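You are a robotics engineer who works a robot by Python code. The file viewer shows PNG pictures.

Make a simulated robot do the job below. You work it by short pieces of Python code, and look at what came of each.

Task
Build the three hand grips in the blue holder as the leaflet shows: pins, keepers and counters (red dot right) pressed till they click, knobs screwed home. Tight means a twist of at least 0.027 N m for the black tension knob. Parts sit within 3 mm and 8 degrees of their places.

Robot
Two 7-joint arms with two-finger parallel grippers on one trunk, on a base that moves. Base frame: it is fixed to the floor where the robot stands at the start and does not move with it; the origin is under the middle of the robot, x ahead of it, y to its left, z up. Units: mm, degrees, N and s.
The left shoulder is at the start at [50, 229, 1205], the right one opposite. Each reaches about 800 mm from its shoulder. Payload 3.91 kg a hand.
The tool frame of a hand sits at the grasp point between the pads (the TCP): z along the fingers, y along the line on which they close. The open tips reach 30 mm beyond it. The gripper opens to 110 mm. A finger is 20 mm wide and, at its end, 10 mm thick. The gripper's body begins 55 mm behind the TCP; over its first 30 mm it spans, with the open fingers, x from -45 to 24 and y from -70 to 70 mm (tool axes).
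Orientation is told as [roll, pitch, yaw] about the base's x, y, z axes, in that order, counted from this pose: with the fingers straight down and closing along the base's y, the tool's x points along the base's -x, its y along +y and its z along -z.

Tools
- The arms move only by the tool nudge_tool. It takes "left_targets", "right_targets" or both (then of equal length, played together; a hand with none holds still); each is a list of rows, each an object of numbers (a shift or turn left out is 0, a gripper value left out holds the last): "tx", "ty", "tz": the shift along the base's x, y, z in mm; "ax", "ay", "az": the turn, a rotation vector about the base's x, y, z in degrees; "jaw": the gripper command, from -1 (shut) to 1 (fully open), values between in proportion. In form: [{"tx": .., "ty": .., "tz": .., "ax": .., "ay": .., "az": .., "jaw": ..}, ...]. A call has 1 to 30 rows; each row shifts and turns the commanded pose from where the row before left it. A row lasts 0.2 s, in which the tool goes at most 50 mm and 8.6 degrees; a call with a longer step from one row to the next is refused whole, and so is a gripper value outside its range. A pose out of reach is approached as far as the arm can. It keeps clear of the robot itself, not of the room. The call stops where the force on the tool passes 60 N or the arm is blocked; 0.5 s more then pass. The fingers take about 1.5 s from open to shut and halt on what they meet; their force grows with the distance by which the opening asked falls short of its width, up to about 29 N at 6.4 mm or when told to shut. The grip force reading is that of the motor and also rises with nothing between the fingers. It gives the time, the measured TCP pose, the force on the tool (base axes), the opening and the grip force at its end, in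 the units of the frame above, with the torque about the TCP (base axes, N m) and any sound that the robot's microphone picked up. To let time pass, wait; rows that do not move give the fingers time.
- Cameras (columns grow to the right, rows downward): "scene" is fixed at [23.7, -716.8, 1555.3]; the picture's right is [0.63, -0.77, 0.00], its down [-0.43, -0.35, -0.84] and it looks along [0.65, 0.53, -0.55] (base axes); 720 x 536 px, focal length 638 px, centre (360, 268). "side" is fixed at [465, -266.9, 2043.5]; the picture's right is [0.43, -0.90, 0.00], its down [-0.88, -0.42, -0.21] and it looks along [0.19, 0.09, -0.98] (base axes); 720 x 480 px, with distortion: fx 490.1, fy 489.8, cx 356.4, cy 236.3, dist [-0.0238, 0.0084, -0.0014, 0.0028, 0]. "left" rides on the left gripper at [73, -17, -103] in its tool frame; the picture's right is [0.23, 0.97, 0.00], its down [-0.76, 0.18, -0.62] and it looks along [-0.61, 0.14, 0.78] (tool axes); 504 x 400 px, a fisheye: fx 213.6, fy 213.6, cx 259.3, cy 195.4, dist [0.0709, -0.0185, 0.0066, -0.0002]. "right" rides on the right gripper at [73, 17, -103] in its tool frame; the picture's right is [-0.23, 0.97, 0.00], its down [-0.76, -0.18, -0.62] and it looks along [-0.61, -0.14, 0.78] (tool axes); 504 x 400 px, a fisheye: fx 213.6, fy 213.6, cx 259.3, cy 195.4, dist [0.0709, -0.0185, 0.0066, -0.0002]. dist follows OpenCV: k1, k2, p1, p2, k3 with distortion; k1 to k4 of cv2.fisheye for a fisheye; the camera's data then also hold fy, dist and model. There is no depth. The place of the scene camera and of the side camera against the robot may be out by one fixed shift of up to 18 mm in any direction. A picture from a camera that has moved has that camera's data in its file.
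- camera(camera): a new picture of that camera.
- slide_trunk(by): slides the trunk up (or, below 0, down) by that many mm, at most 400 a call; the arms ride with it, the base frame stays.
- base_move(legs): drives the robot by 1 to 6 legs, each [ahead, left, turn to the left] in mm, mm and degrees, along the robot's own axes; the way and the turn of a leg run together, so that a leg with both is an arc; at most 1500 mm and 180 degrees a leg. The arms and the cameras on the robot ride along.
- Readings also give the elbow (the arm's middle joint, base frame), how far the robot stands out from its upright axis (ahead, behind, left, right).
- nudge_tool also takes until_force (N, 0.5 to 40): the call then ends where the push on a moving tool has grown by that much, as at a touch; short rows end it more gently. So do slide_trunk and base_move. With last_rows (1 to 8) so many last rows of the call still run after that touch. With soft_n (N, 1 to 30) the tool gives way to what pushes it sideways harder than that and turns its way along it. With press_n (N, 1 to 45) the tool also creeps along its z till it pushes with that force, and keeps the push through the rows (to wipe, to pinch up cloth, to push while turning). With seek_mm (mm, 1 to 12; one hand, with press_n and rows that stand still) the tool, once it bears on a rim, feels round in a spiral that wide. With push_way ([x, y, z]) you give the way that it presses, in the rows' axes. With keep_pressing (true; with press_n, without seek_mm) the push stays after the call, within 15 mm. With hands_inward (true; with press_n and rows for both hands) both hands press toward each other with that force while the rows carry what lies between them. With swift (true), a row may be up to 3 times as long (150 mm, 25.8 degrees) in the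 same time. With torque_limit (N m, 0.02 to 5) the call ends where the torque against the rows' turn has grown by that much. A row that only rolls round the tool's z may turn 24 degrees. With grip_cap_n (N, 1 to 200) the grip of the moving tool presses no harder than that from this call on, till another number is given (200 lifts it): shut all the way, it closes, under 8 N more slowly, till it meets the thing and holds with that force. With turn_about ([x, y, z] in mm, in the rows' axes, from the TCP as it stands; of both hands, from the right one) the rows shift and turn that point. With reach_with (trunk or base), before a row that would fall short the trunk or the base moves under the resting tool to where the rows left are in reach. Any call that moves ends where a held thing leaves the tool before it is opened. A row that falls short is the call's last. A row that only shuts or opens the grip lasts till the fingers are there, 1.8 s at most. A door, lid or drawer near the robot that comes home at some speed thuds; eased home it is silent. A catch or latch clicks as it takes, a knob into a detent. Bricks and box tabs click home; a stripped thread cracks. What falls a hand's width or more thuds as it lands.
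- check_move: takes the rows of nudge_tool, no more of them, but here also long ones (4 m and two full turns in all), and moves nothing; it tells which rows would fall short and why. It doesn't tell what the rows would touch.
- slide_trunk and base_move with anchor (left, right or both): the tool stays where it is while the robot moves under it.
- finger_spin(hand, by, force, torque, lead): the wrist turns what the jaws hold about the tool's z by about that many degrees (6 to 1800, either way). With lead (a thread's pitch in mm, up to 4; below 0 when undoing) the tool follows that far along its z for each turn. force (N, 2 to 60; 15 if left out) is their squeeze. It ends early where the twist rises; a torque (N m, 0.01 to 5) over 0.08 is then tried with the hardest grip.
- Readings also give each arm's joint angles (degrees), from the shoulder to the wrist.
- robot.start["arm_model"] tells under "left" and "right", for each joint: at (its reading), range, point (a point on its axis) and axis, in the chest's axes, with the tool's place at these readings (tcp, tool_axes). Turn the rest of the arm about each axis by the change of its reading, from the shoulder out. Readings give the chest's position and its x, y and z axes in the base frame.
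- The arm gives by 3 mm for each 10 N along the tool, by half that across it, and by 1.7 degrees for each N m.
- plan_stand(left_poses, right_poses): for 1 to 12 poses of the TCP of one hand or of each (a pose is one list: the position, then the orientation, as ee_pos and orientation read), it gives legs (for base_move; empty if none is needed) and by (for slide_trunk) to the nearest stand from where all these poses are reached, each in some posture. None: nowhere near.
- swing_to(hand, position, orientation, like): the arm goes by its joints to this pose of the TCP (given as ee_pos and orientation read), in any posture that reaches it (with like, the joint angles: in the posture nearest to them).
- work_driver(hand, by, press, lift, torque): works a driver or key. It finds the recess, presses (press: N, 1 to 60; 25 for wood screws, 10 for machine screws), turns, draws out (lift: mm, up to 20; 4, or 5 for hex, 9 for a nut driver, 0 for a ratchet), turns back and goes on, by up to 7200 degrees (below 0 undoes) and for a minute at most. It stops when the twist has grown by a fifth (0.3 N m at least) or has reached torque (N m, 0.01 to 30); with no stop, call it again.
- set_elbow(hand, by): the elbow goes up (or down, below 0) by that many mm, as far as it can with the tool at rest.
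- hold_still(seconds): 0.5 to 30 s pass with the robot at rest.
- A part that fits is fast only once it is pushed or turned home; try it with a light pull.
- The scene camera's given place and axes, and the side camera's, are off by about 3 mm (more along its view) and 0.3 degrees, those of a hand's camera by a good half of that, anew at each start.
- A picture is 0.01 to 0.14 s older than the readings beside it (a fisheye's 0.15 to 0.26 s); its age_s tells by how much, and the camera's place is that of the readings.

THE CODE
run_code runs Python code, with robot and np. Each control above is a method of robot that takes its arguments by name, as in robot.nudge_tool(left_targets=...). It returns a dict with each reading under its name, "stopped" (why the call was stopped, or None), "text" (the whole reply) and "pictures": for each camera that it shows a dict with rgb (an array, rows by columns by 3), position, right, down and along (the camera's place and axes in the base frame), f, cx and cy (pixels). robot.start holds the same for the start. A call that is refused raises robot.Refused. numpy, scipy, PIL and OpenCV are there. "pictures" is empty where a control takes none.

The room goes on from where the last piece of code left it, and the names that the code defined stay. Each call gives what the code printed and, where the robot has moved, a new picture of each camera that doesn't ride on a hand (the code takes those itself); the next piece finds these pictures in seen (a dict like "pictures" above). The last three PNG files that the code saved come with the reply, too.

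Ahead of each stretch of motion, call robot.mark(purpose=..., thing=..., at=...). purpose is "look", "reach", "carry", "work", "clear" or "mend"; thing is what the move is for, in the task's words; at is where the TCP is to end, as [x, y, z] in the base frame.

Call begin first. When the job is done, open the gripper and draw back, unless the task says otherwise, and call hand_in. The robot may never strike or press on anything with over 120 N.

Request:
begin()

```text
The code runs in /workdir/runs/start0.
time_s: 0.0
left_ee_pos: [351.7, 24.9, 1205.8]
left_orientation: [0.0, 0.1, 0.1]
left_wrist_force: [-0.1, -0.4, -0.5]
left_moment: [0.0, 0.02, -0.01]
left_grip_width: 110.2
left_grip_force: 0.1
left_joint angles: [109.5, 19.1, -75.3, 102.9, -66.5, 105.4, -90.5]
left_elbow: [327.4, 311.0, 1307.0]
right_ee_pos: [302.2, -285.4, 1113.9]
right_orientation: [0.0, 0.0, -0.1]
right_wrist_force: [-0.2, 0.1, 0.1]
right_moment: [0.01, 0.0, 0.0]
right_grip_width: 109.7
right_grip_force: 0.1
right_joint angles: [-14.6, 114.7, 28.8, 133.6, -64.2, 82.4, -128.8]
right_elbow: [103.8, -504.4, 1334.2]
trunk travel left (down, up): [-425.0, 78.0]
robot x, y, heading: [-4.8, -0.6, 0.0]
stands out: [405.0, 295.0, 371.0, 579.0]
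chest position: [0.0, 0.1, 1206.2]
chest axes: [[1.0, 0.0, 0.0], [0.0, 1.0, 0.0], [0.0, 0.0, 1.0]]
at 0 s; pictures: scene, side
```

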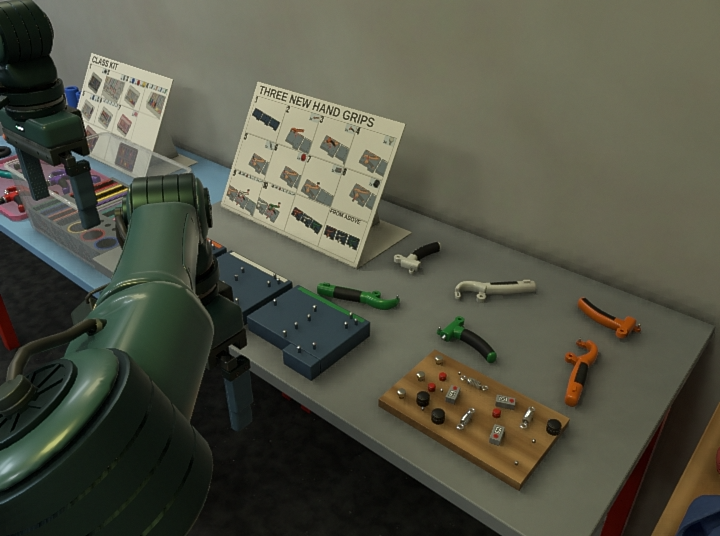

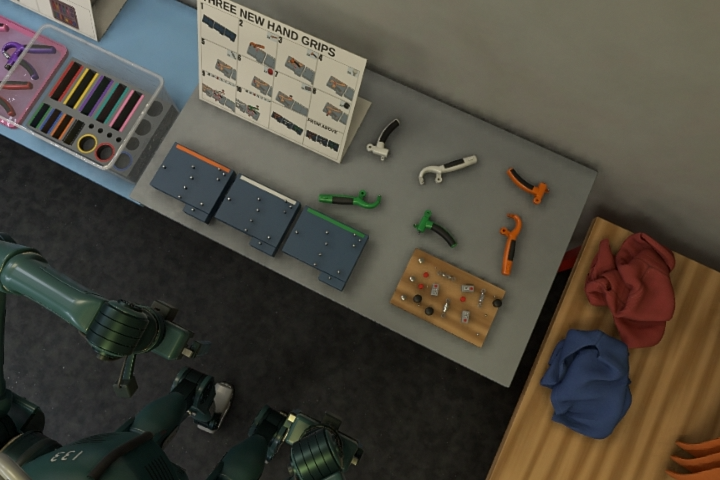

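```python
import cv2, os
from PIL import Image
print(robot.start.keys())
print(robot.start['arm_model'])
P=robot.start['pictures']
for k,v in P.items():
    print(k,{a:b for a,b in v.items() if a!='rgb'})
def save(img,name,scale=1,box=None):
    if box is not None:
        x0,y0,x1,y1=box
        img=img[y0:y1,x0:x1]
    if scale!=1:
        img=cv2.resize(img,None,fx=scale,fy=scale,interpolation=cv2.INTER_CUBIC)
    Image.fromarray(img).save(name)
save(P['scene']['rgb'],'a.png',6,(210,70,420,280))
l=robot.camera(camera='left'); r=robot.camera(camera='right')
print(l.keys()); print(l['text'])
save(l['pictures']['left']['rgb'],'b.png',2); save(r['pictures']['right']['rgb'],'c.png',2)
print(os.getcwd())
```

```text
dict_keys(['stopped', 'text', 'time_s', 'left_ee_pos', 'left_orientation', 'left_wrist_force', 'left_moment', 'left_grip_width', 'left_grip_force', 'left_joint angles', 'left_elbow', 'right_ee_pos', 'right_orientation', 'right_wrist_force', 'right_moment', 'right_grip_width', 'right_grip_force', 'right_joint angles', 'right_elbow', 'trunk travel left (down, up)', 'robot x, y, heading', 'stands out', 'chest position', 'chest axes', 'pictures', 'arm_model'])
{'left': {'at': [109.46, 19.11, -75.26, 102.93, -66.54, 105.43, -90.55], 'range': [[-66.0, 170.0], [-23.0, 147.0], [-147.0, 147.0], [2.0, 144.0], [-164.0, 164.0], [-115.0, 115.0], [-172.0, 172.0]], 'point': [[50.0, 164.6, 0.0], [50.0, 229.0, 0.0], [132.9, 259.4, 29.3], [330.5, 312.2, 104.5], [349.7, 222.0, 137.7], [351.5, 25.3, 192.0], [351.5, 25.3, 137.0]], 'axis': [[0.0, -1.0, 0.0], [-0.3331, 0.0, 0.9429], [-0.891, -0.3273, -0.3147], [0.4007, -0.2405, -0.8841], [-0.009, 0.9639, -0.2663], [1.0, 0.0094, 0.0003], [-0.0003, 0.0002, 1.0]], 'slides': [False, False, False, False, False, False, False], 'tcp': [351.6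, 25.3, 2.0], 'tool_axes': [[-1.0, 0.0001, -0.0003], [0.0001, 1.0, -0.0002], [0.0003, -0.0002, -1.0]]}, 'right': {'at': [-14.64, 114.66, 28.81, 133.58, -64.18, 82.37, -128.77], 'range': [[-66.0, 170.0], [-23.0, 147.0], [-147.0, 147.0], [2.0, 144.0], [-164.0, 164.0], [-115.0, 115.0], [-172.0, 172.0]], 'point': [[50.0, -164.6, 0.0], [50.0, -229.0, 0.0], [59.8, -313.5, 37.5], [101.9, -506.7, 129.2], [176.3, -443.0, 125.2], [303.1, -285.4, 98.3], [303.1, -285.4, 43.3]], 'axis': [[0.0, -1.0, 0.0], [-0.9675, 0.0, 0.2527], [0.1055, -0.9088, 0.4037], [-0.265, 0.3656, 0.8922], [0.6216, 0.7722, -0.1318], [-0.779, 0.6271, -0.0002], [0.0008, 0.0007, -1.0]], 'slides': [False, False, False, False, False, False, False], 'tcp': [303.2, -285.3, -91.7], 'tool_axes': [[-1.0, 0.0012, -0.0008], [0.0012, 1.0, 0.0007], [0.0008, 0.0007, -1.0]]}}
scene {'position': array([  23.7, -716.8, 1555.3]), 'right': array([ 0.6324, -0.7746,  0.    ]), 'down': array([-0.4261, -0.3479, -0.8351]), 'along': array([ 0.6469,  0.5281, -0.5501]), 'f': 637.7, 'cx': 360.0, 'cy': 268.0, 'age_s': 0.043}
right {'position': array([ 231.9, -268.4, 1216.2]), 'right': array([2.295e-01, 9.733e-01, 6.000e-04]), 'down': array([ 0.7616, -0.1799,  0.6226]), 'along': array([ 0.6061, -0.1425, -0.7826]), 'f': 213.6, 'cx': 259.3, 'cy': 195.4, 'fy': 213.6, 'dist': array([ 0.0709, -0.0185,  0.0066, -0.0002]), 'model': 'fisheye', 'age_s': 0.195}
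left {'position': array([ 279.1,    7.9, 1310.2]), 'right': array([-2.282e-01,  9.736e-01, -7.000e-04]), 'down': array([0.7608, 0.1787, 0.6239]), 'along': array([ 0.6075,  0.1419, -0.7815]), 'f': 213.6, 'cx': 259.3, 'cy': 195.4, 'fy': 213.6, 'dist': array([ 0.0709, -0.0185,  0.0066, -0.0002]), 'model': 'fisheye', 'age_s': 0.232}
side {'position': array([ 465. , -266.9, 2043.5]), 'right': array([ 0.4333, -0.9012,  0.    ]), 'down': array([-0.881 , -0.4236, -0.2107]), 'along': array([ 0.1899,  0.0913, -0.9776]), 'f': 490.1, 'cx': 356.4, 'cy': 236.3, 'fy': 489.8, 'dist': array([-0.0238,  0.0084, -0.0014,  0.0028,  0.    ]), 'model': 'radial', 'age_s': 0.025}
dict_keys(['stopped', 'text', 'taken', 'pictures'])
taken
/workdir/runs/start0
at 0 s; pictures: a.png, b.png, c.png
```

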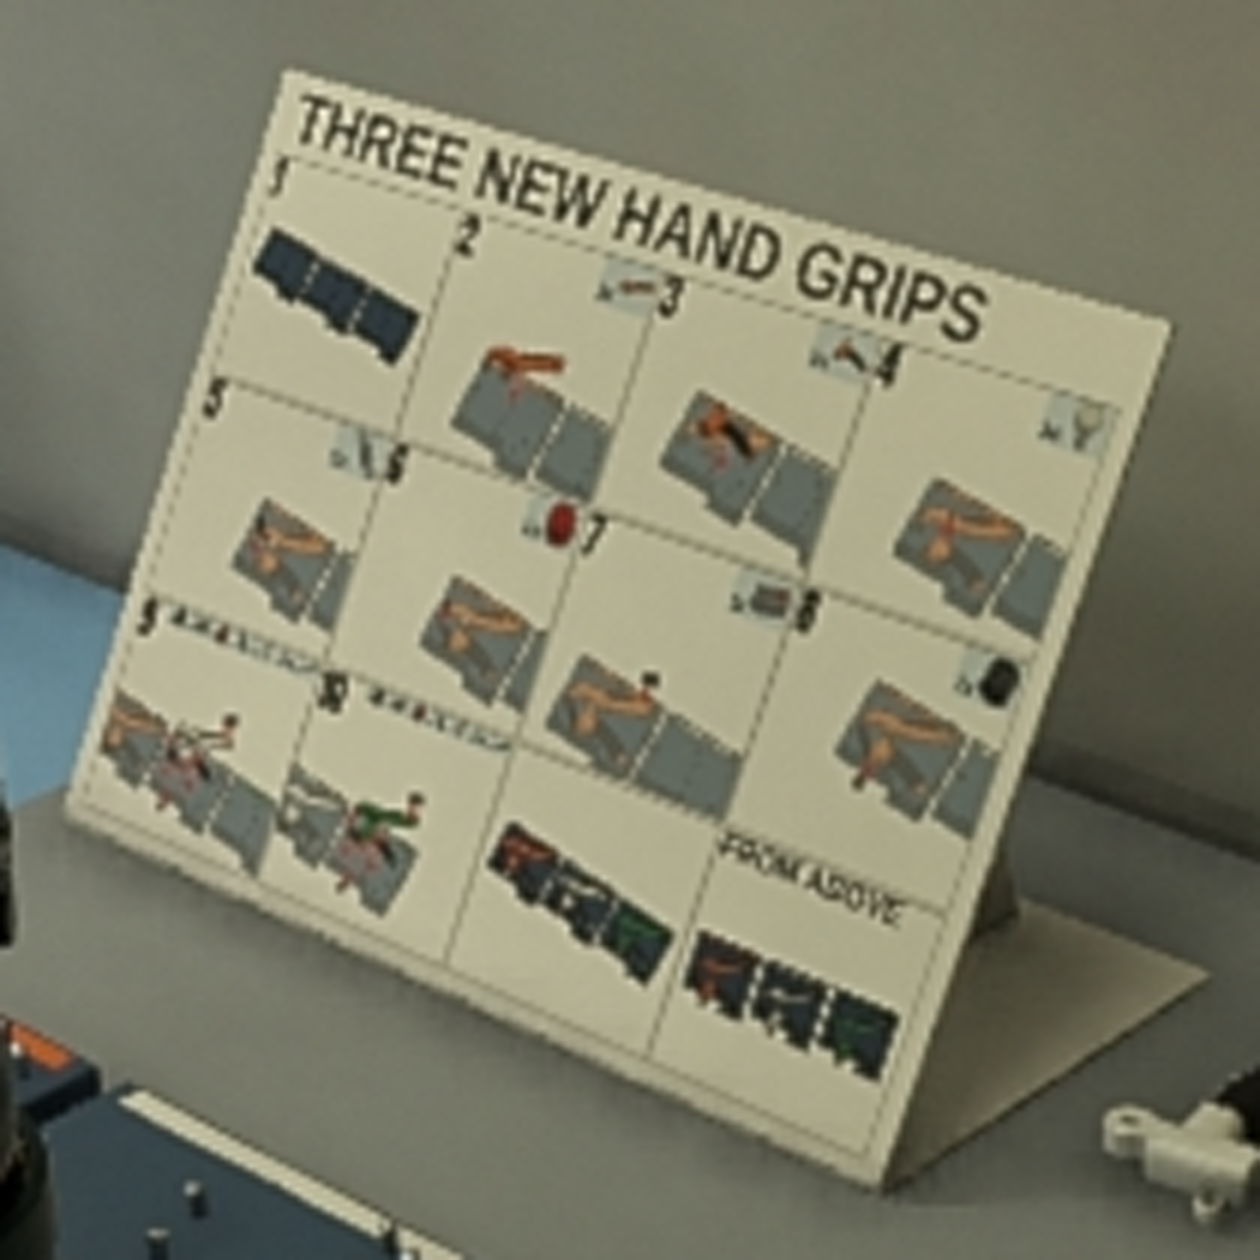

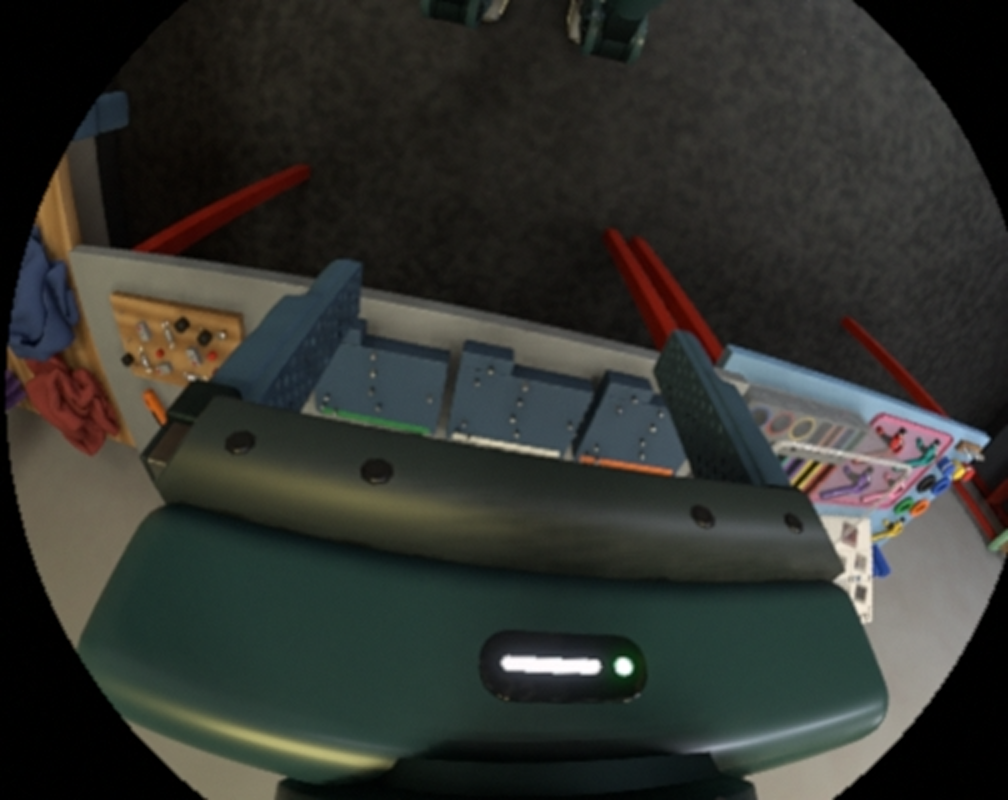

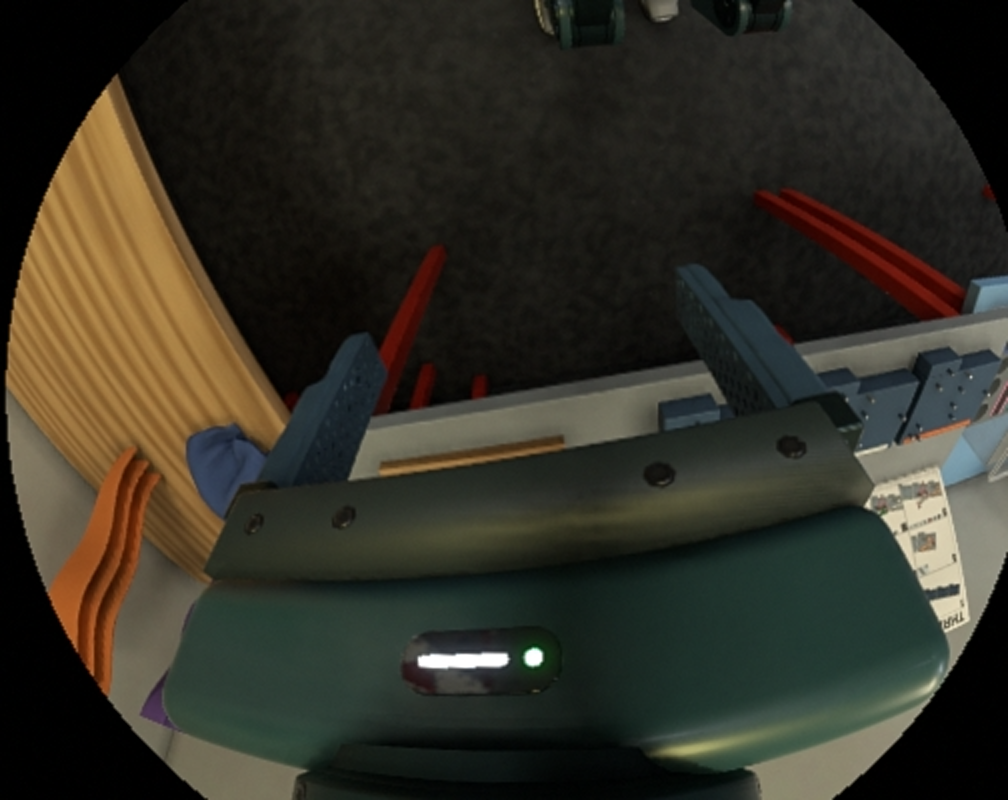

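```python
S0=P['scene']; D0=P['side']
save(S0['rgb'],'a.png',6,(370,335,580,495))
save(D0['rgb'],'b.png',5,(140,130,390,300))
save(D0['rgb'],'c.png',5,(350,105,570,355))
```

```text
at 0 s; pictures: a.png, b.png, c.png
```

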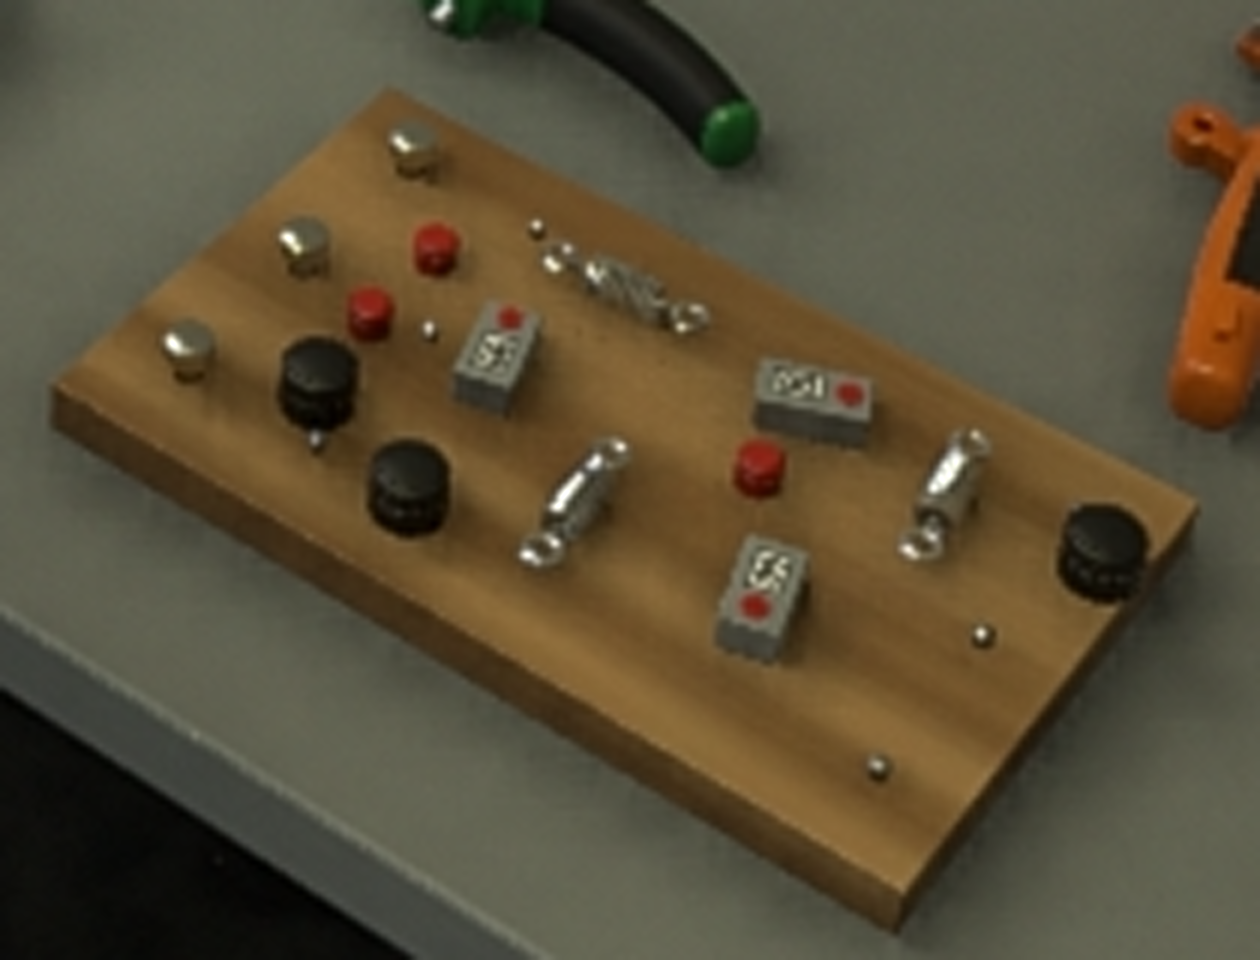

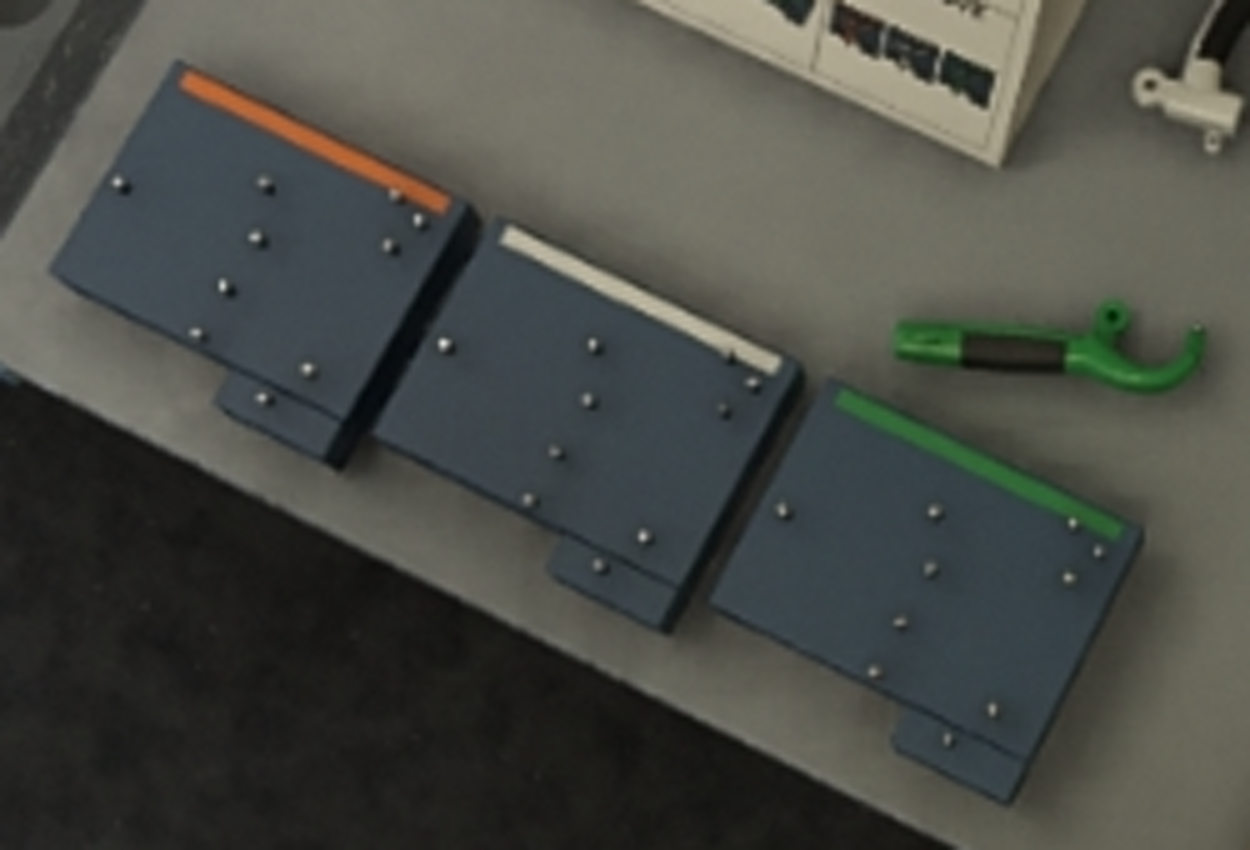

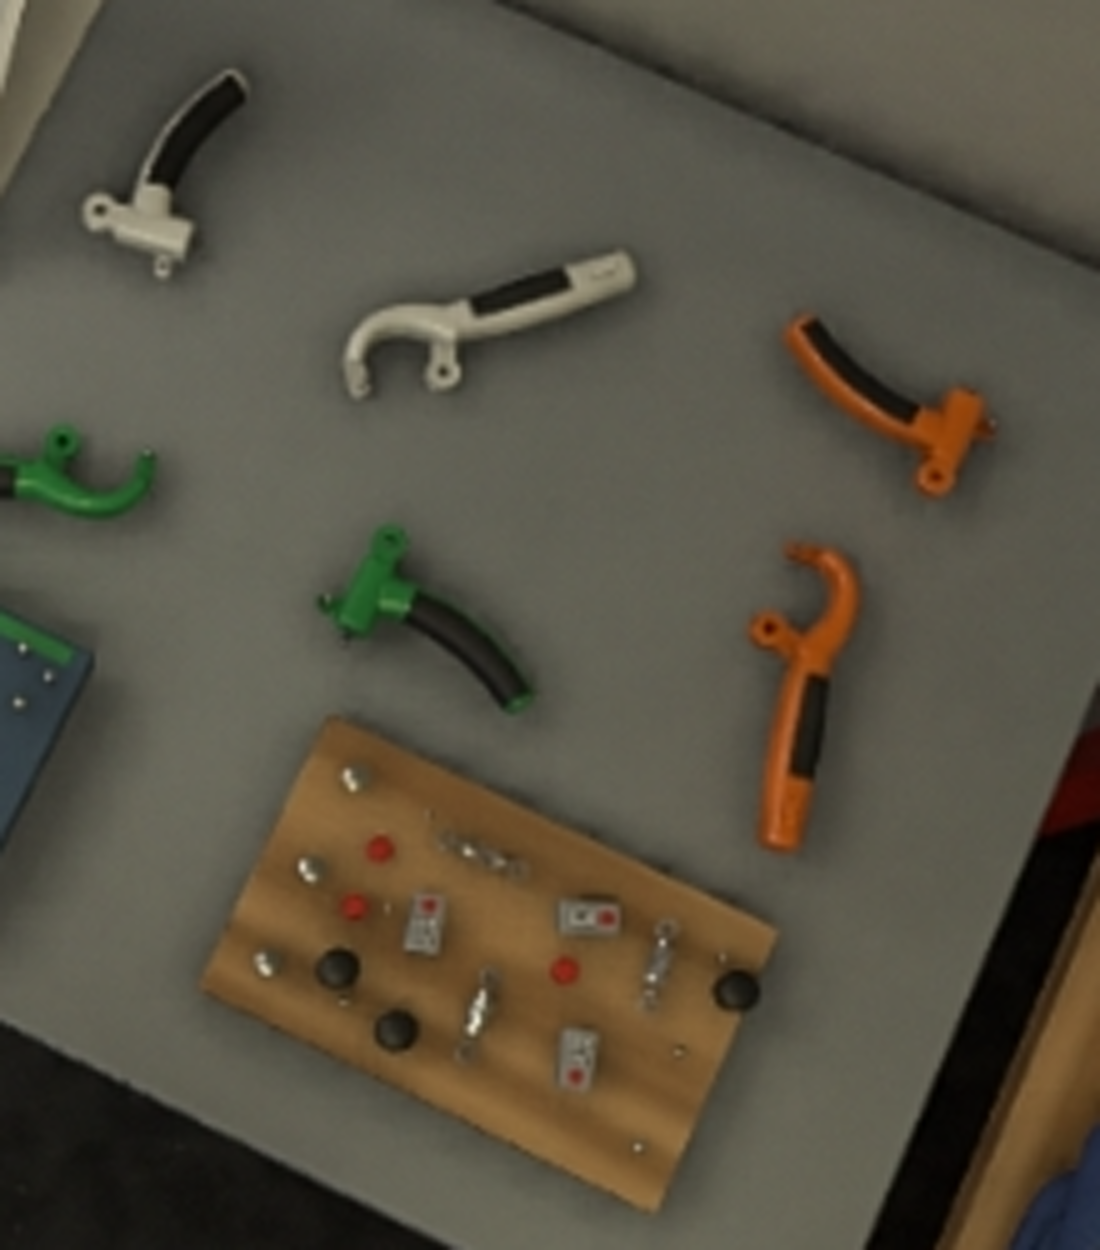

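```python
from scipy.spatial.transform import Rotation as Rot
from scipy.optimize import least_squares
np.set_printoptions(precision=1,suppress=True,linewidth=160)
def camR(c): return np.stack([c['right'],c['down'],c['along']]).astype(float)
def ray(c,uv):
    uv=np.asarray(uv,float).reshape(-1,1,2)
    K=np.array([[c['f'],0,c['cx']],[0,c.get('fy',c['f']),c['cy']],[0,0,1]],float)
    m=c.get('model')
    if m=='fisheye':
        x=(uv[:,0,0]-c['cx'])/c['f']; y=(uv[:,0,1]-c['cy'])/c['fy']
        td=np.hypot(x,y); th=td.copy(); k=c['dist']
        for _ in range(20):
            f=th*(1+k[0]*th**2+k[1]*th**4+k[2]*th**6+k[3]*th**8)-td
            df=1+3*k[0]*th**2+5*k[1]*th**4+7*k[2]*th**6+9*k[3]*th**8
            th-=f/df
        s=np.sin(th)/np.maximum(td,1e-9)
        d=np.stack([x*s,y*s,np.cos(th)],1)
    else:
        p=cv2.undistortPoints(uv,K,np.asarray(c.get('dist',np.zeros(5)),float)).reshape(-1,2)
        d=np.c_[p,np.ones(len(p))]
    d=d@camR(c); d/=np.linalg.norm(d,axis=1,keepdims=True)
    return d
def proj(c,X):
    X=np.asarray(X,float); sh=X.shape[:-1]; X=X.reshape(-1,3)
    q=(X-c['position'])@camR(c).T
    m=c.get('model')
    if m=='fisheye':
        r=np.hypot(q[:,0],q[:,1]); th=np.arctan2(r,q[:,2]); k=c['dist']
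        td=th*(1+k[0]*th**2+k[1]*th**4+k[2]*th**6+k[3]*th**8)
        s=td/np.maximum(r,1e-9); x=q[:,0]*s; y=q[:,1]*s
    else:
        x=q[:,0]/q[:,2]; y=q[:,1]/q[:,2]
        if m=='radial':
            k1,k2,p1,p2,k3=c['dist']; r2=x*x+y*y; g=1+k1*r2+k2*r2**2+k3*r2**3
            x,y=x*g+2*p1*x*y+p2*(r2+2*x*x), y*g+p1*(r2+2*y*y)+2*p2*x*y
    return np.stack([c['cx']+c['f']*x,c['cy']+c.get('fy',c['f'])*y],1).reshape(sh+(2,))
def onz(c,uv,z):
    d=ray(c,uv); t=(z-c['position'][2])/d[:,2]
    o=c['position']+d*t[:,None]
    return o[0] if len(o)==1 else o
def tri(*obs):
    A=np.zeros((3,3)); b=np.zeros(3); L=[]
    for c,uv in obs:
        d=ray(c,uv)[0]; M=np.eye(3)-np.outer(d,d); A+=M; b+=M@c['position']; L.append((M,c['position']))
    X=np.linalg.solve(A,b)
    return X,[round(float(np.linalg.norm(M@(X-p))),1) for M,p in L]
def zc(box,s,u,v): return ((u+0.5)/s-0.5+box[0],(v+0.5)/s-0.5+box[1])
sa=lambda u,v: zc((370,335),6,u,v)
dc=lambda u,v: zc((350,105),5,u,v)
db=lambda u,v: zc((140,130),5,u,v)
for n,a,b in [('board NL',(52,388),(203,985)),('board FL',(390,88),(332,715)),('board FR',(1198,505),(778,932)),('board NR',(902,893),(658,1208)),
  ('red1',(436,240),(380,848)),('red2',(370,305),(354,907)),('red3',(760,458),(565,970)),('knob1',(318,362),(338,968)),('knob3',(1103,530),(737,990)),('pin1',(413,142),(355,777)),('dot',(850,394),(607,917))]:
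    print(n,*tri((S0,sa(*a)),(D0,dc(*b))))
for n,a,b in [('table FR',(714,326),(597,171)),('leaf BR',(357,268),(340,163)),('leaf BL',(221,206),(198,99)),('leaf TR',(405,124),(366,60)),('holder FR',(370,321),db(1143,527)),('holder NR',(311,368),db(1008,800))]:
    print(n,*tri((S0,a),(D0,b)))
```

```text
board NL [ 584.3 -297.6  856.1] [2.1, 2.1]
board FL [ 732.5 -299.9  858. ] [1.0, 1.0]
board FR [ 728.6 -538.4  856.9] [0.9, 0.9]
board NR [ 582.3 -536.1  854.6] [2.0, 2.0]
red1 [ 681.1 -347.6  866.2] [0.8, 0.8]
red2 [ 649.5 -348.   866.7] [0.7, 0.7]
red3 [ 665.6 -451.4  866.5] [0.7, 0.7]
knob1 [ 618.6 -352.7  873.1] [0.7, 0.7]
knob3 [ 691.3 -528.   872.1] [0.7, 0.7]
pin1 [ 707.4 -322.6  868. ] [0.5, 0.5]
dot [ 697.2 -459.   868.5] [0.9, 0.9]
table FR [1125.8 -641.2  836.6] [0.9, 0.9]
leaf BR [853.1 -32.6 847.1] [0.6, 0.6]
leaf BL [853.2 387.7 847.6] [2.1, 2.1]
leaf TR [1001.1  -31.6 1106.6] [0.2, 0.2]
holder FR [ 707.1 -181.9  874.4] [0.6, 0.6]
holder NR [ 559.  -180.7  869.9] [0.6, 0.6]
at 0 s; pictures: none, as the robot has not moved
```

```python
def planeview(c,O,U,V,w,h,res):
    # image: column along U, row along V; O top-left
    uu,vv=np.meshgrid(np.arange(int(w*res))/res,np.arange(int(h*res))/res)
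    X=np.asarray(O,float)+uu[...,None]*np.asarray(U,float)+vv[...,None]*np.asarray(V,float)
    p=proj(c,X).astype(np.float32)
    return cv2.remap(c['rgb'],p[...,0],p[...,1],cv2.INTER_CUBIC)
def top(c,z,x0,x1,y0,y1,res=4,grid=0,gain=1.0):
    # x up, y left
    im=planeview(c,[x1,y1,z],[0,-1,0],[-1,0,0],y1-y0,x1-x0,res)
    if gain!=1: im=(255*(im/255.)**(1/gain)).astype(np.uint8)
    im=np.ascontiguousarray(im)
    if grid:
        ov=im.copy()
        for x in np.arange(np.ceil(x0/grid)*grid,x1,grid):
            r=int(round((x1-x)*res)); cv2.line(ov,(0,r),(im.shape[1],r),(0,255,255),1)
        for y in np.arange(np.ceil(y0/grid)*grid,y1,grid):
            q=int(round((y1-y)*res)); cv2.line(ov,(q,0),(q,im.shape[0]),(0,255,255),1)
        im=cv2.addWeighted(ov,0.3,im,0.7,0)
        for x in np.arange(np.ceil(x0/grid)*grid,x1,grid):
            r=int(round((x1-x)*res)); cv2.putText(im,'%d'%x,(2,r-2),0,0.4,(255,255,0),1)
        for y in np.arange(np.ceil(y0/grid)*grid,y1,grid):
            q=int(round((y1-y)*res)); cv2.putText(im,'%d'%y,(q+2,12),0,0.4,(255,255,0),1)
    return im
save(top(D0,850,480,1150,-700,480,1.3,50),'a.png')
BL=np.array([853.2,387.7,847.6]);BR=np.array([853.1,-32.6,847.1]);TR=np.array([1001.1,-31.6,1106.6])
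LU=np.array([0,-1,0.]);LV=(BR-TR)/np.linalg.norm(BR-TR); LH=np.linalg.norm(BR-TR); TL=TR+(BL-BR)
save(planeview(S0,TL,LU,LV,421,LH,3.3),'b.png')
save(planeview(D0,TL,LU,LV,421,LH,3.3),'c.png')
```

```text
at 0 s; pictures: a.png, b.png, c.png
```

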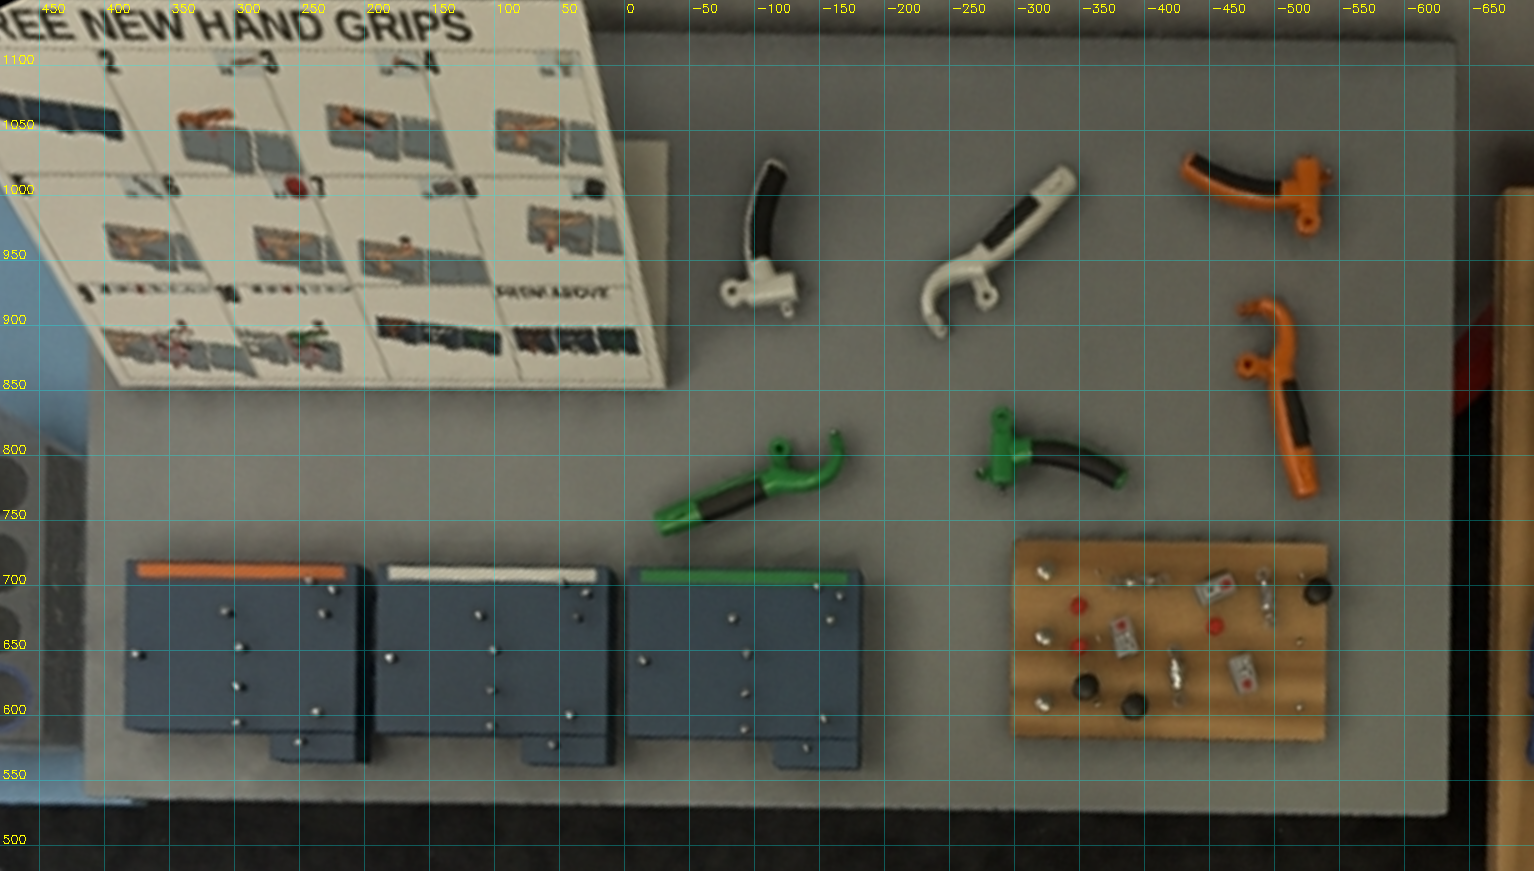

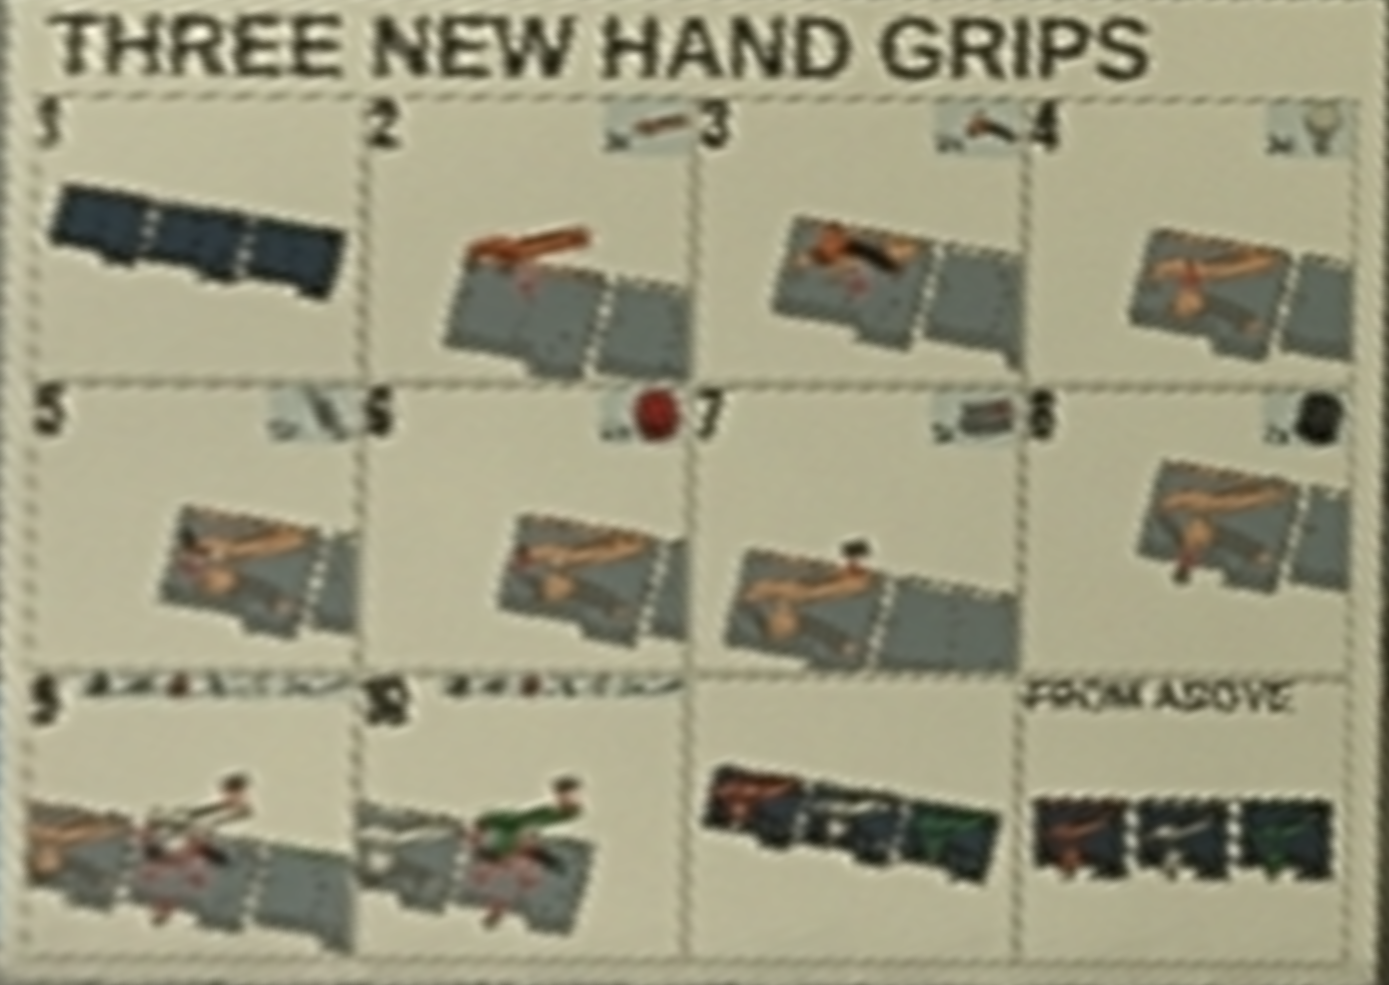

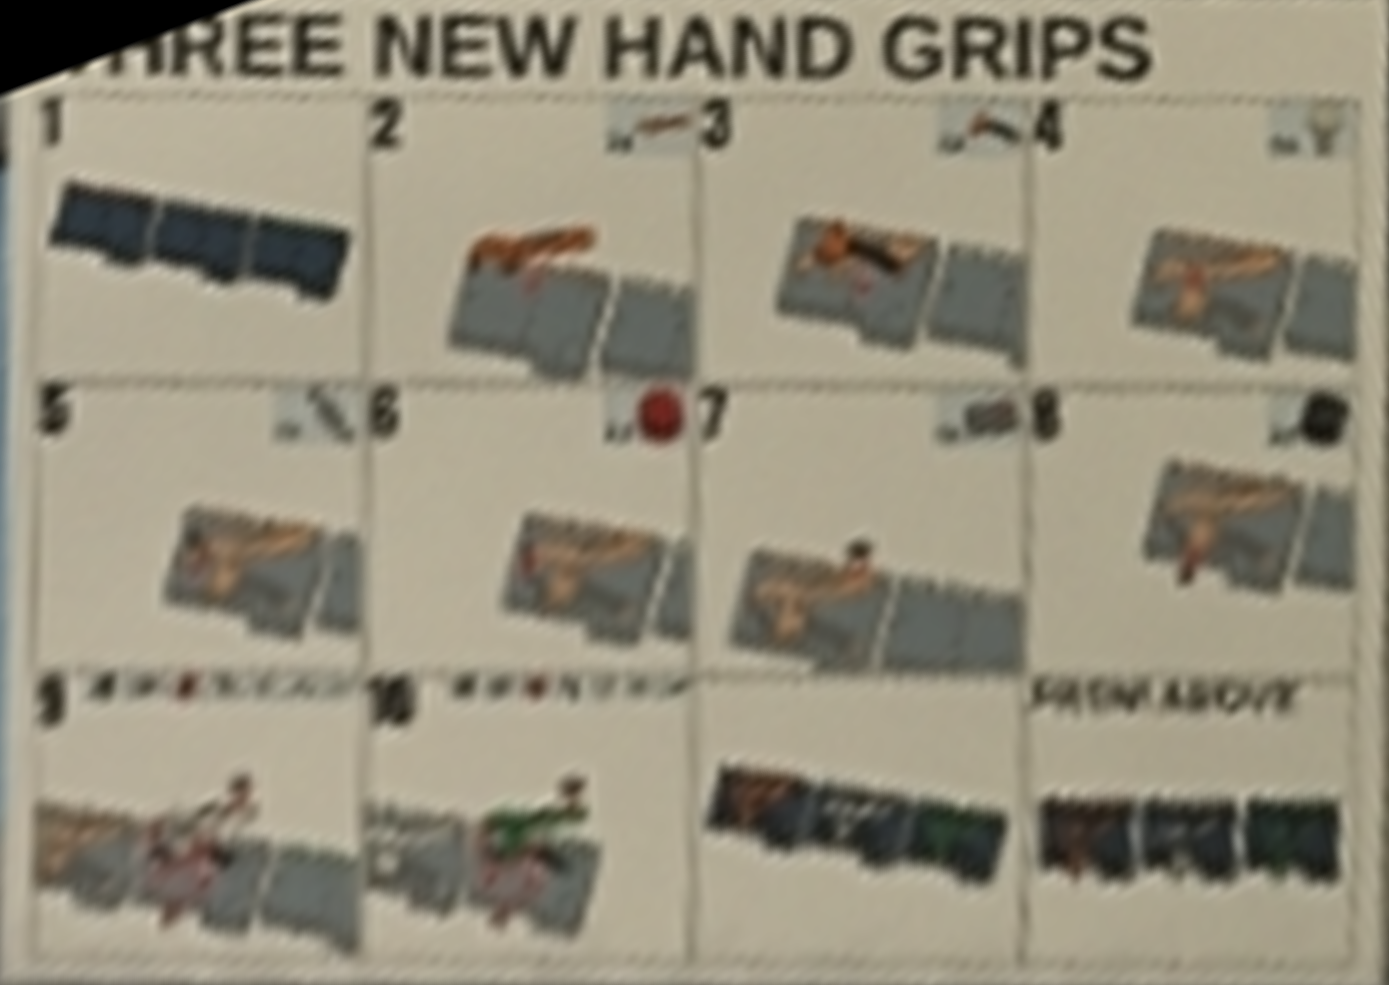

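```python
def ps(**k):
    try:
        r=robot.plan_stand(**k); print(r['text'])
    except robot.Refused as e: print('refused',e)
ps(right_poses=[[830,-505,872,0,0,0]])
ps(right_poses=[[1000,-485,872,0,0,90]])
ps(right_poses=[[1000,-485,872,0,0,-90]])
ps(right_poses=[[670,280,900,0,0,90]])
ps(right_poses=[[670,280,900,0,0,0]])
ps(right_poses=[[670,280,900,0,0,0],[690,-528,890,0,0,0],[640,370,900,0,0,0]])
ps(right_poses=[[670,280,900,0,0,0],[690,-528,890,0,0,0],[550,330,885,0,-90,0]])
ps(right_poses=[[550,330,885,0,-90,0]])
ps(left_poses=[[550,330,885,0,-90,0]])
save(D0['rgb'],'a.png',3,(0,220,420,480))
```

```text
legs: [[375.0, -75.0, 0.0]]
by: 0.0
legs: [[375.0, -225.0, 0.0], [0.0, 0.0, 15.0]]
by: -100.0
legs: [[375.0, -225.0, 0.0], [0.0, 0.0, 15.0]]
by: -100.0
legs: [[225.0, 225.0, 0.0]]
by: -100.0
legs: [[225.0, 225.0, 0.0]]
by: -100.0
legs: [[300.0, 75.0, 0.0], [0.0, 0.0, 30.0]]
by: -100.0
legs: [[225.0, 75.0, 0.0], [0.0, 0.0, 30.0]]
by: -200.0
legs: [[75.0, 150.0, 0.0]]
by: -200.0
legs: []
by: 0.0
at 0 s; pictures: scene, side, a.png
```

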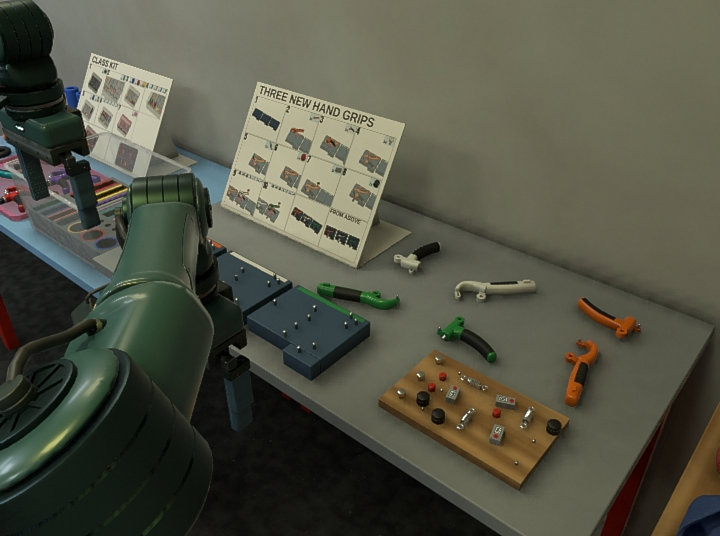

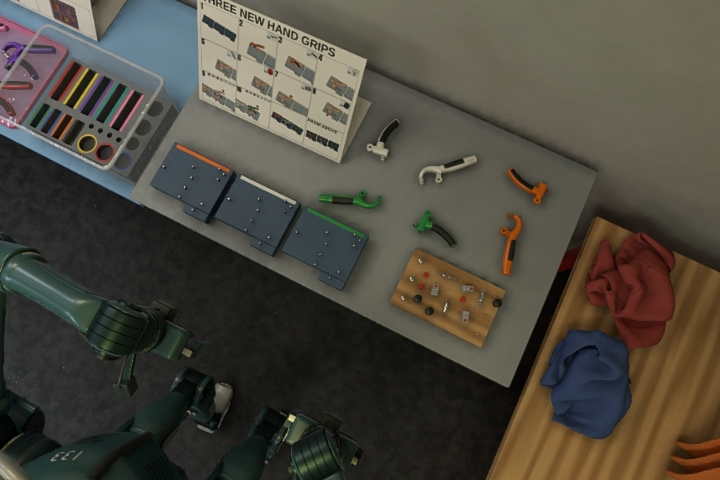

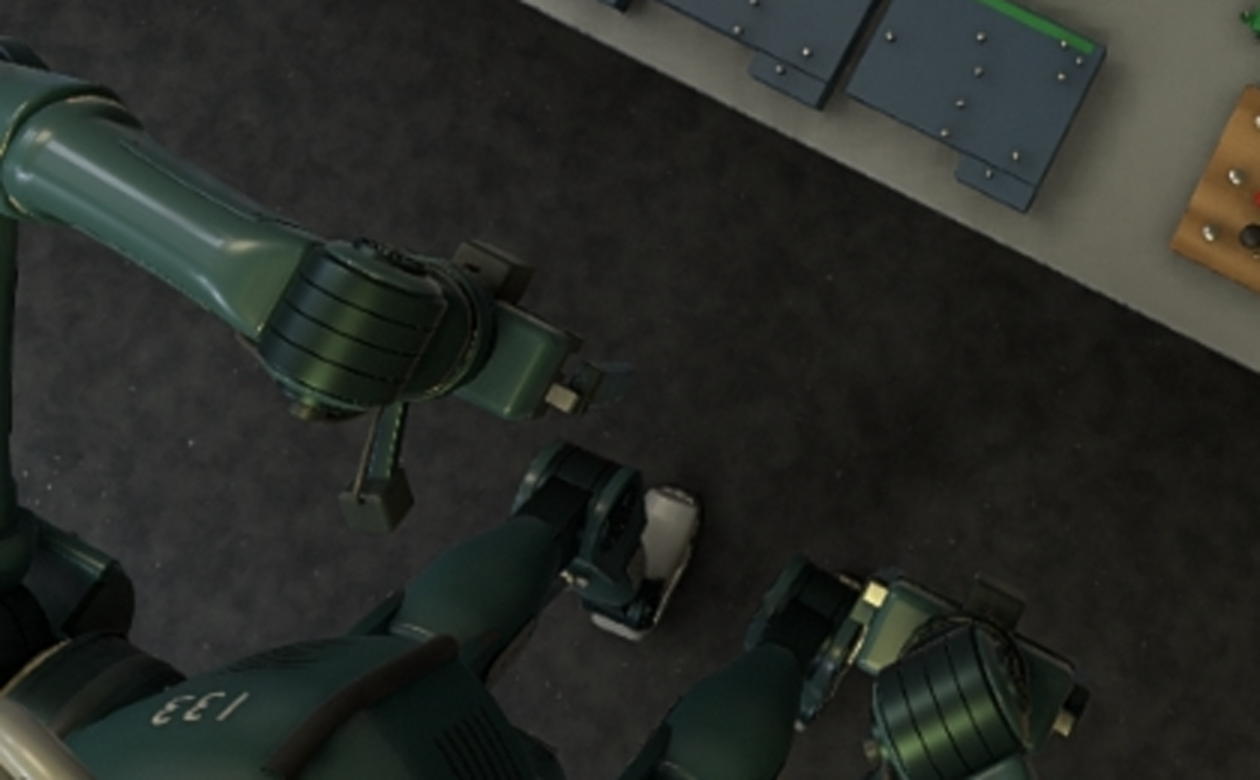

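```python
AM=robot.start['arm_model']
R0=np.diag([-1.,1,-1])
def Rof(o): return Rot.from_euler('xyz',o,degrees=True).as_matrix()@R0
def oof(R): return Rot.from_matrix(R@R0.T).as_euler('xyz',degrees=True)
def rv(v): return Rot.from_rotvec(np.radians(v)).as_matrix()
def Rz(a): return rv([0,0,a])
def _rod(a,t):
    K=np.array([[0,-a[2],a[1]],[a[2],0,-a[0]],[-a[1],a[0],0]]); return np.eye(3)+np.sin(t)*K+(1-np.cos(t))*K@K
for h in AM:
    m=AM[h]; m['A']=np.array(m['axis'],float); m['A']/=np.linalg.norm(m['A'],axis=1,keepdims=True); m['P']=np.array(m['point'],float); m['lo'],m['hi']=np.array(m['range'],float).T
    m['R']=np.array(m['tool_axes'],float).T
def fk(h,q,jac=False):
    m=AM[h]; R=np.eye(3); t=np.zeros(3); ax=[];pt=[]
    for i in range(7):
        a=m['A'][i];p=m['P'][i]; ax.append(R@a); pt.append(R@p+t)
        Ri=_rod(a,np.radians(q[i]-m['at'][i])); t=R@(p-Ri@p)+t; R=R@Ri
    X=R@np.array(m['tcp'])+t; RR=R@m['R']
    if jac:
        ax=np.array(ax);pt=np.array(pt)
        return X,RR,np.vstack([np.cross(ax,X-pt).T,ax.T]),pt
    return X,RR
def ik(h,X,R,q0,it=80):
    m=AM[h]; q=np.array(q0,float); mid=(m['lo']+m['hi'])/2; half=(m['hi']-m['lo'])/2
    W=np.diag([1,1,1,200,200,200.])
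    for k in range(it):
        x,r,J,pt=fk(h,q,True)
        e=W@np.r_[X-x,Rot.from_matrix(R@r.T).as_rotvec()]; J=W@J
        Ji=J.T@np.linalg.inv(J@J.T+100*np.eye(6))
        u=(q-mid)/half
        dq=Ji@e+(np.eye(7)-Ji@J)@(-0.15*u**5)*(k<it-15)
        n=np.abs(dq).max()
        if n>0.3: dq*=0.3/n
        q=np.clip(q+np.degrees(dq),m['lo'],m['hi'])
    x,r,J,pt=fk(h,q,True)
    err=np.linalg.norm(W@np.r_[X-x,Rot.from_matrix(R@r.T).as_rotvec()])
    return q,err,np.minimum(q-m['lo'],m['hi']-q).min(),pt[3]
def ikw(h,X,o,stand,q0=None):
    # stand: x,y,heading,chest z
    Rb=Rz(stand[2]); c=np.array([stand[0],stand[1],stand[3]])
    R=Rof(o) if np.ndim(o)==1 else o
    if q0 is None: q0=[40,50,0,80,-60,40,-60] if h=='right' else [40,50,0,80,-60,40,-60]
    q,e,mg,el=ik(h,Rb.T@(np.array(X,float)-c),Rb.T@R,q0)
    return q,round(e,1),round(mg,1),Rb@el+c
qR=robot.start['right_joint angles']; qL=robot.start['left_joint angles']
print(fk('right',qR),fk('left',qL))
for nm,X,o,st in [('OL',[830,-505,872],[0,0,10],[350,-200,0,1130]),('OS',[1000,-485,872],[0,0,90],[370,-250,0,1100]),('OS',[1000,-485,872],[0,0,-90],[370,-250,0,1100]),
  ('bayO',[670,280,905],[0,0,100],[300,200,0,1130]),('bayO',[670,280,905],[0,0,-80],[300,200,0,1130]),('bayO',[640,370,905],[0,0,0],[320,100,25,1130]),('bayO',[640,370,905],[0,0,90],[320,100,25,1130]),('knob3',[690,-528,890],[0,0,0],[320,100,25,1130])]:
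    print(nm,o,*ikw('right',X,o,st,qR))
```

```text
(array([ 303.1, -285.4,  -91.6]), array([[-1.,  0.,  0.],
       [ 0.,  1., -0.],
       [-0., -0., -1.]])) (array([351.6,  25.2,   2.1]), array([[-1., -0., -0.],
       [-0.,  1., -0.],
       [ 0., -0., -1.]]))
OL [0, 0, 10] [ -61.8  136.6   34.8   94.9  -68.9   55.6 -155.1] 0.0 4.2 [ 613.2 -633.6 1225.8]
OS [0, 0, 90] [ -66.   147.    79.8   55.6  -69.    83.4 -172. ] 358.4 0.0 [ 668.8 -631.3 1206.9]
OS [0, 0, -90] [-66.  147.   45.6  53.6 -52.8  68.1 -69.8] 152.2 0.0 [ 670.3 -635.8 1196.1]
bayO [0, 0, 100] [ -66.   147.    71.6  107.3  -79.8   66.3 -172. ] 247.6 0.0 [ 599.5 -181.9 1234.2]
bayO [0, 0, -80] [-66.  147.   70.3 107.5 -80.   66.   -1.8] 231.2 0.0 [ 599.6 -182.  1233.8]
bayO [0, 0, 0] [-66.  147.   70.4 100.5 -78.1  66.1 -60.6] 272.7 0.0 [ 753.  -119.6 1233.8]
bayO [0, 0, 90] [ -66.   147.    70.4  100.5  -78.1   66.1 -150.6] 272.7 0.0 [ 753.  -119.6 1233.8]
knob3 [0, 0, 0] [ -66.    53.1   80.    76.8 -102.2   94.  -172. ] 115.4 0.0 [ 432.  -387.  1057.5]
at 0 s; pictures: none, as the robot has not moved
```

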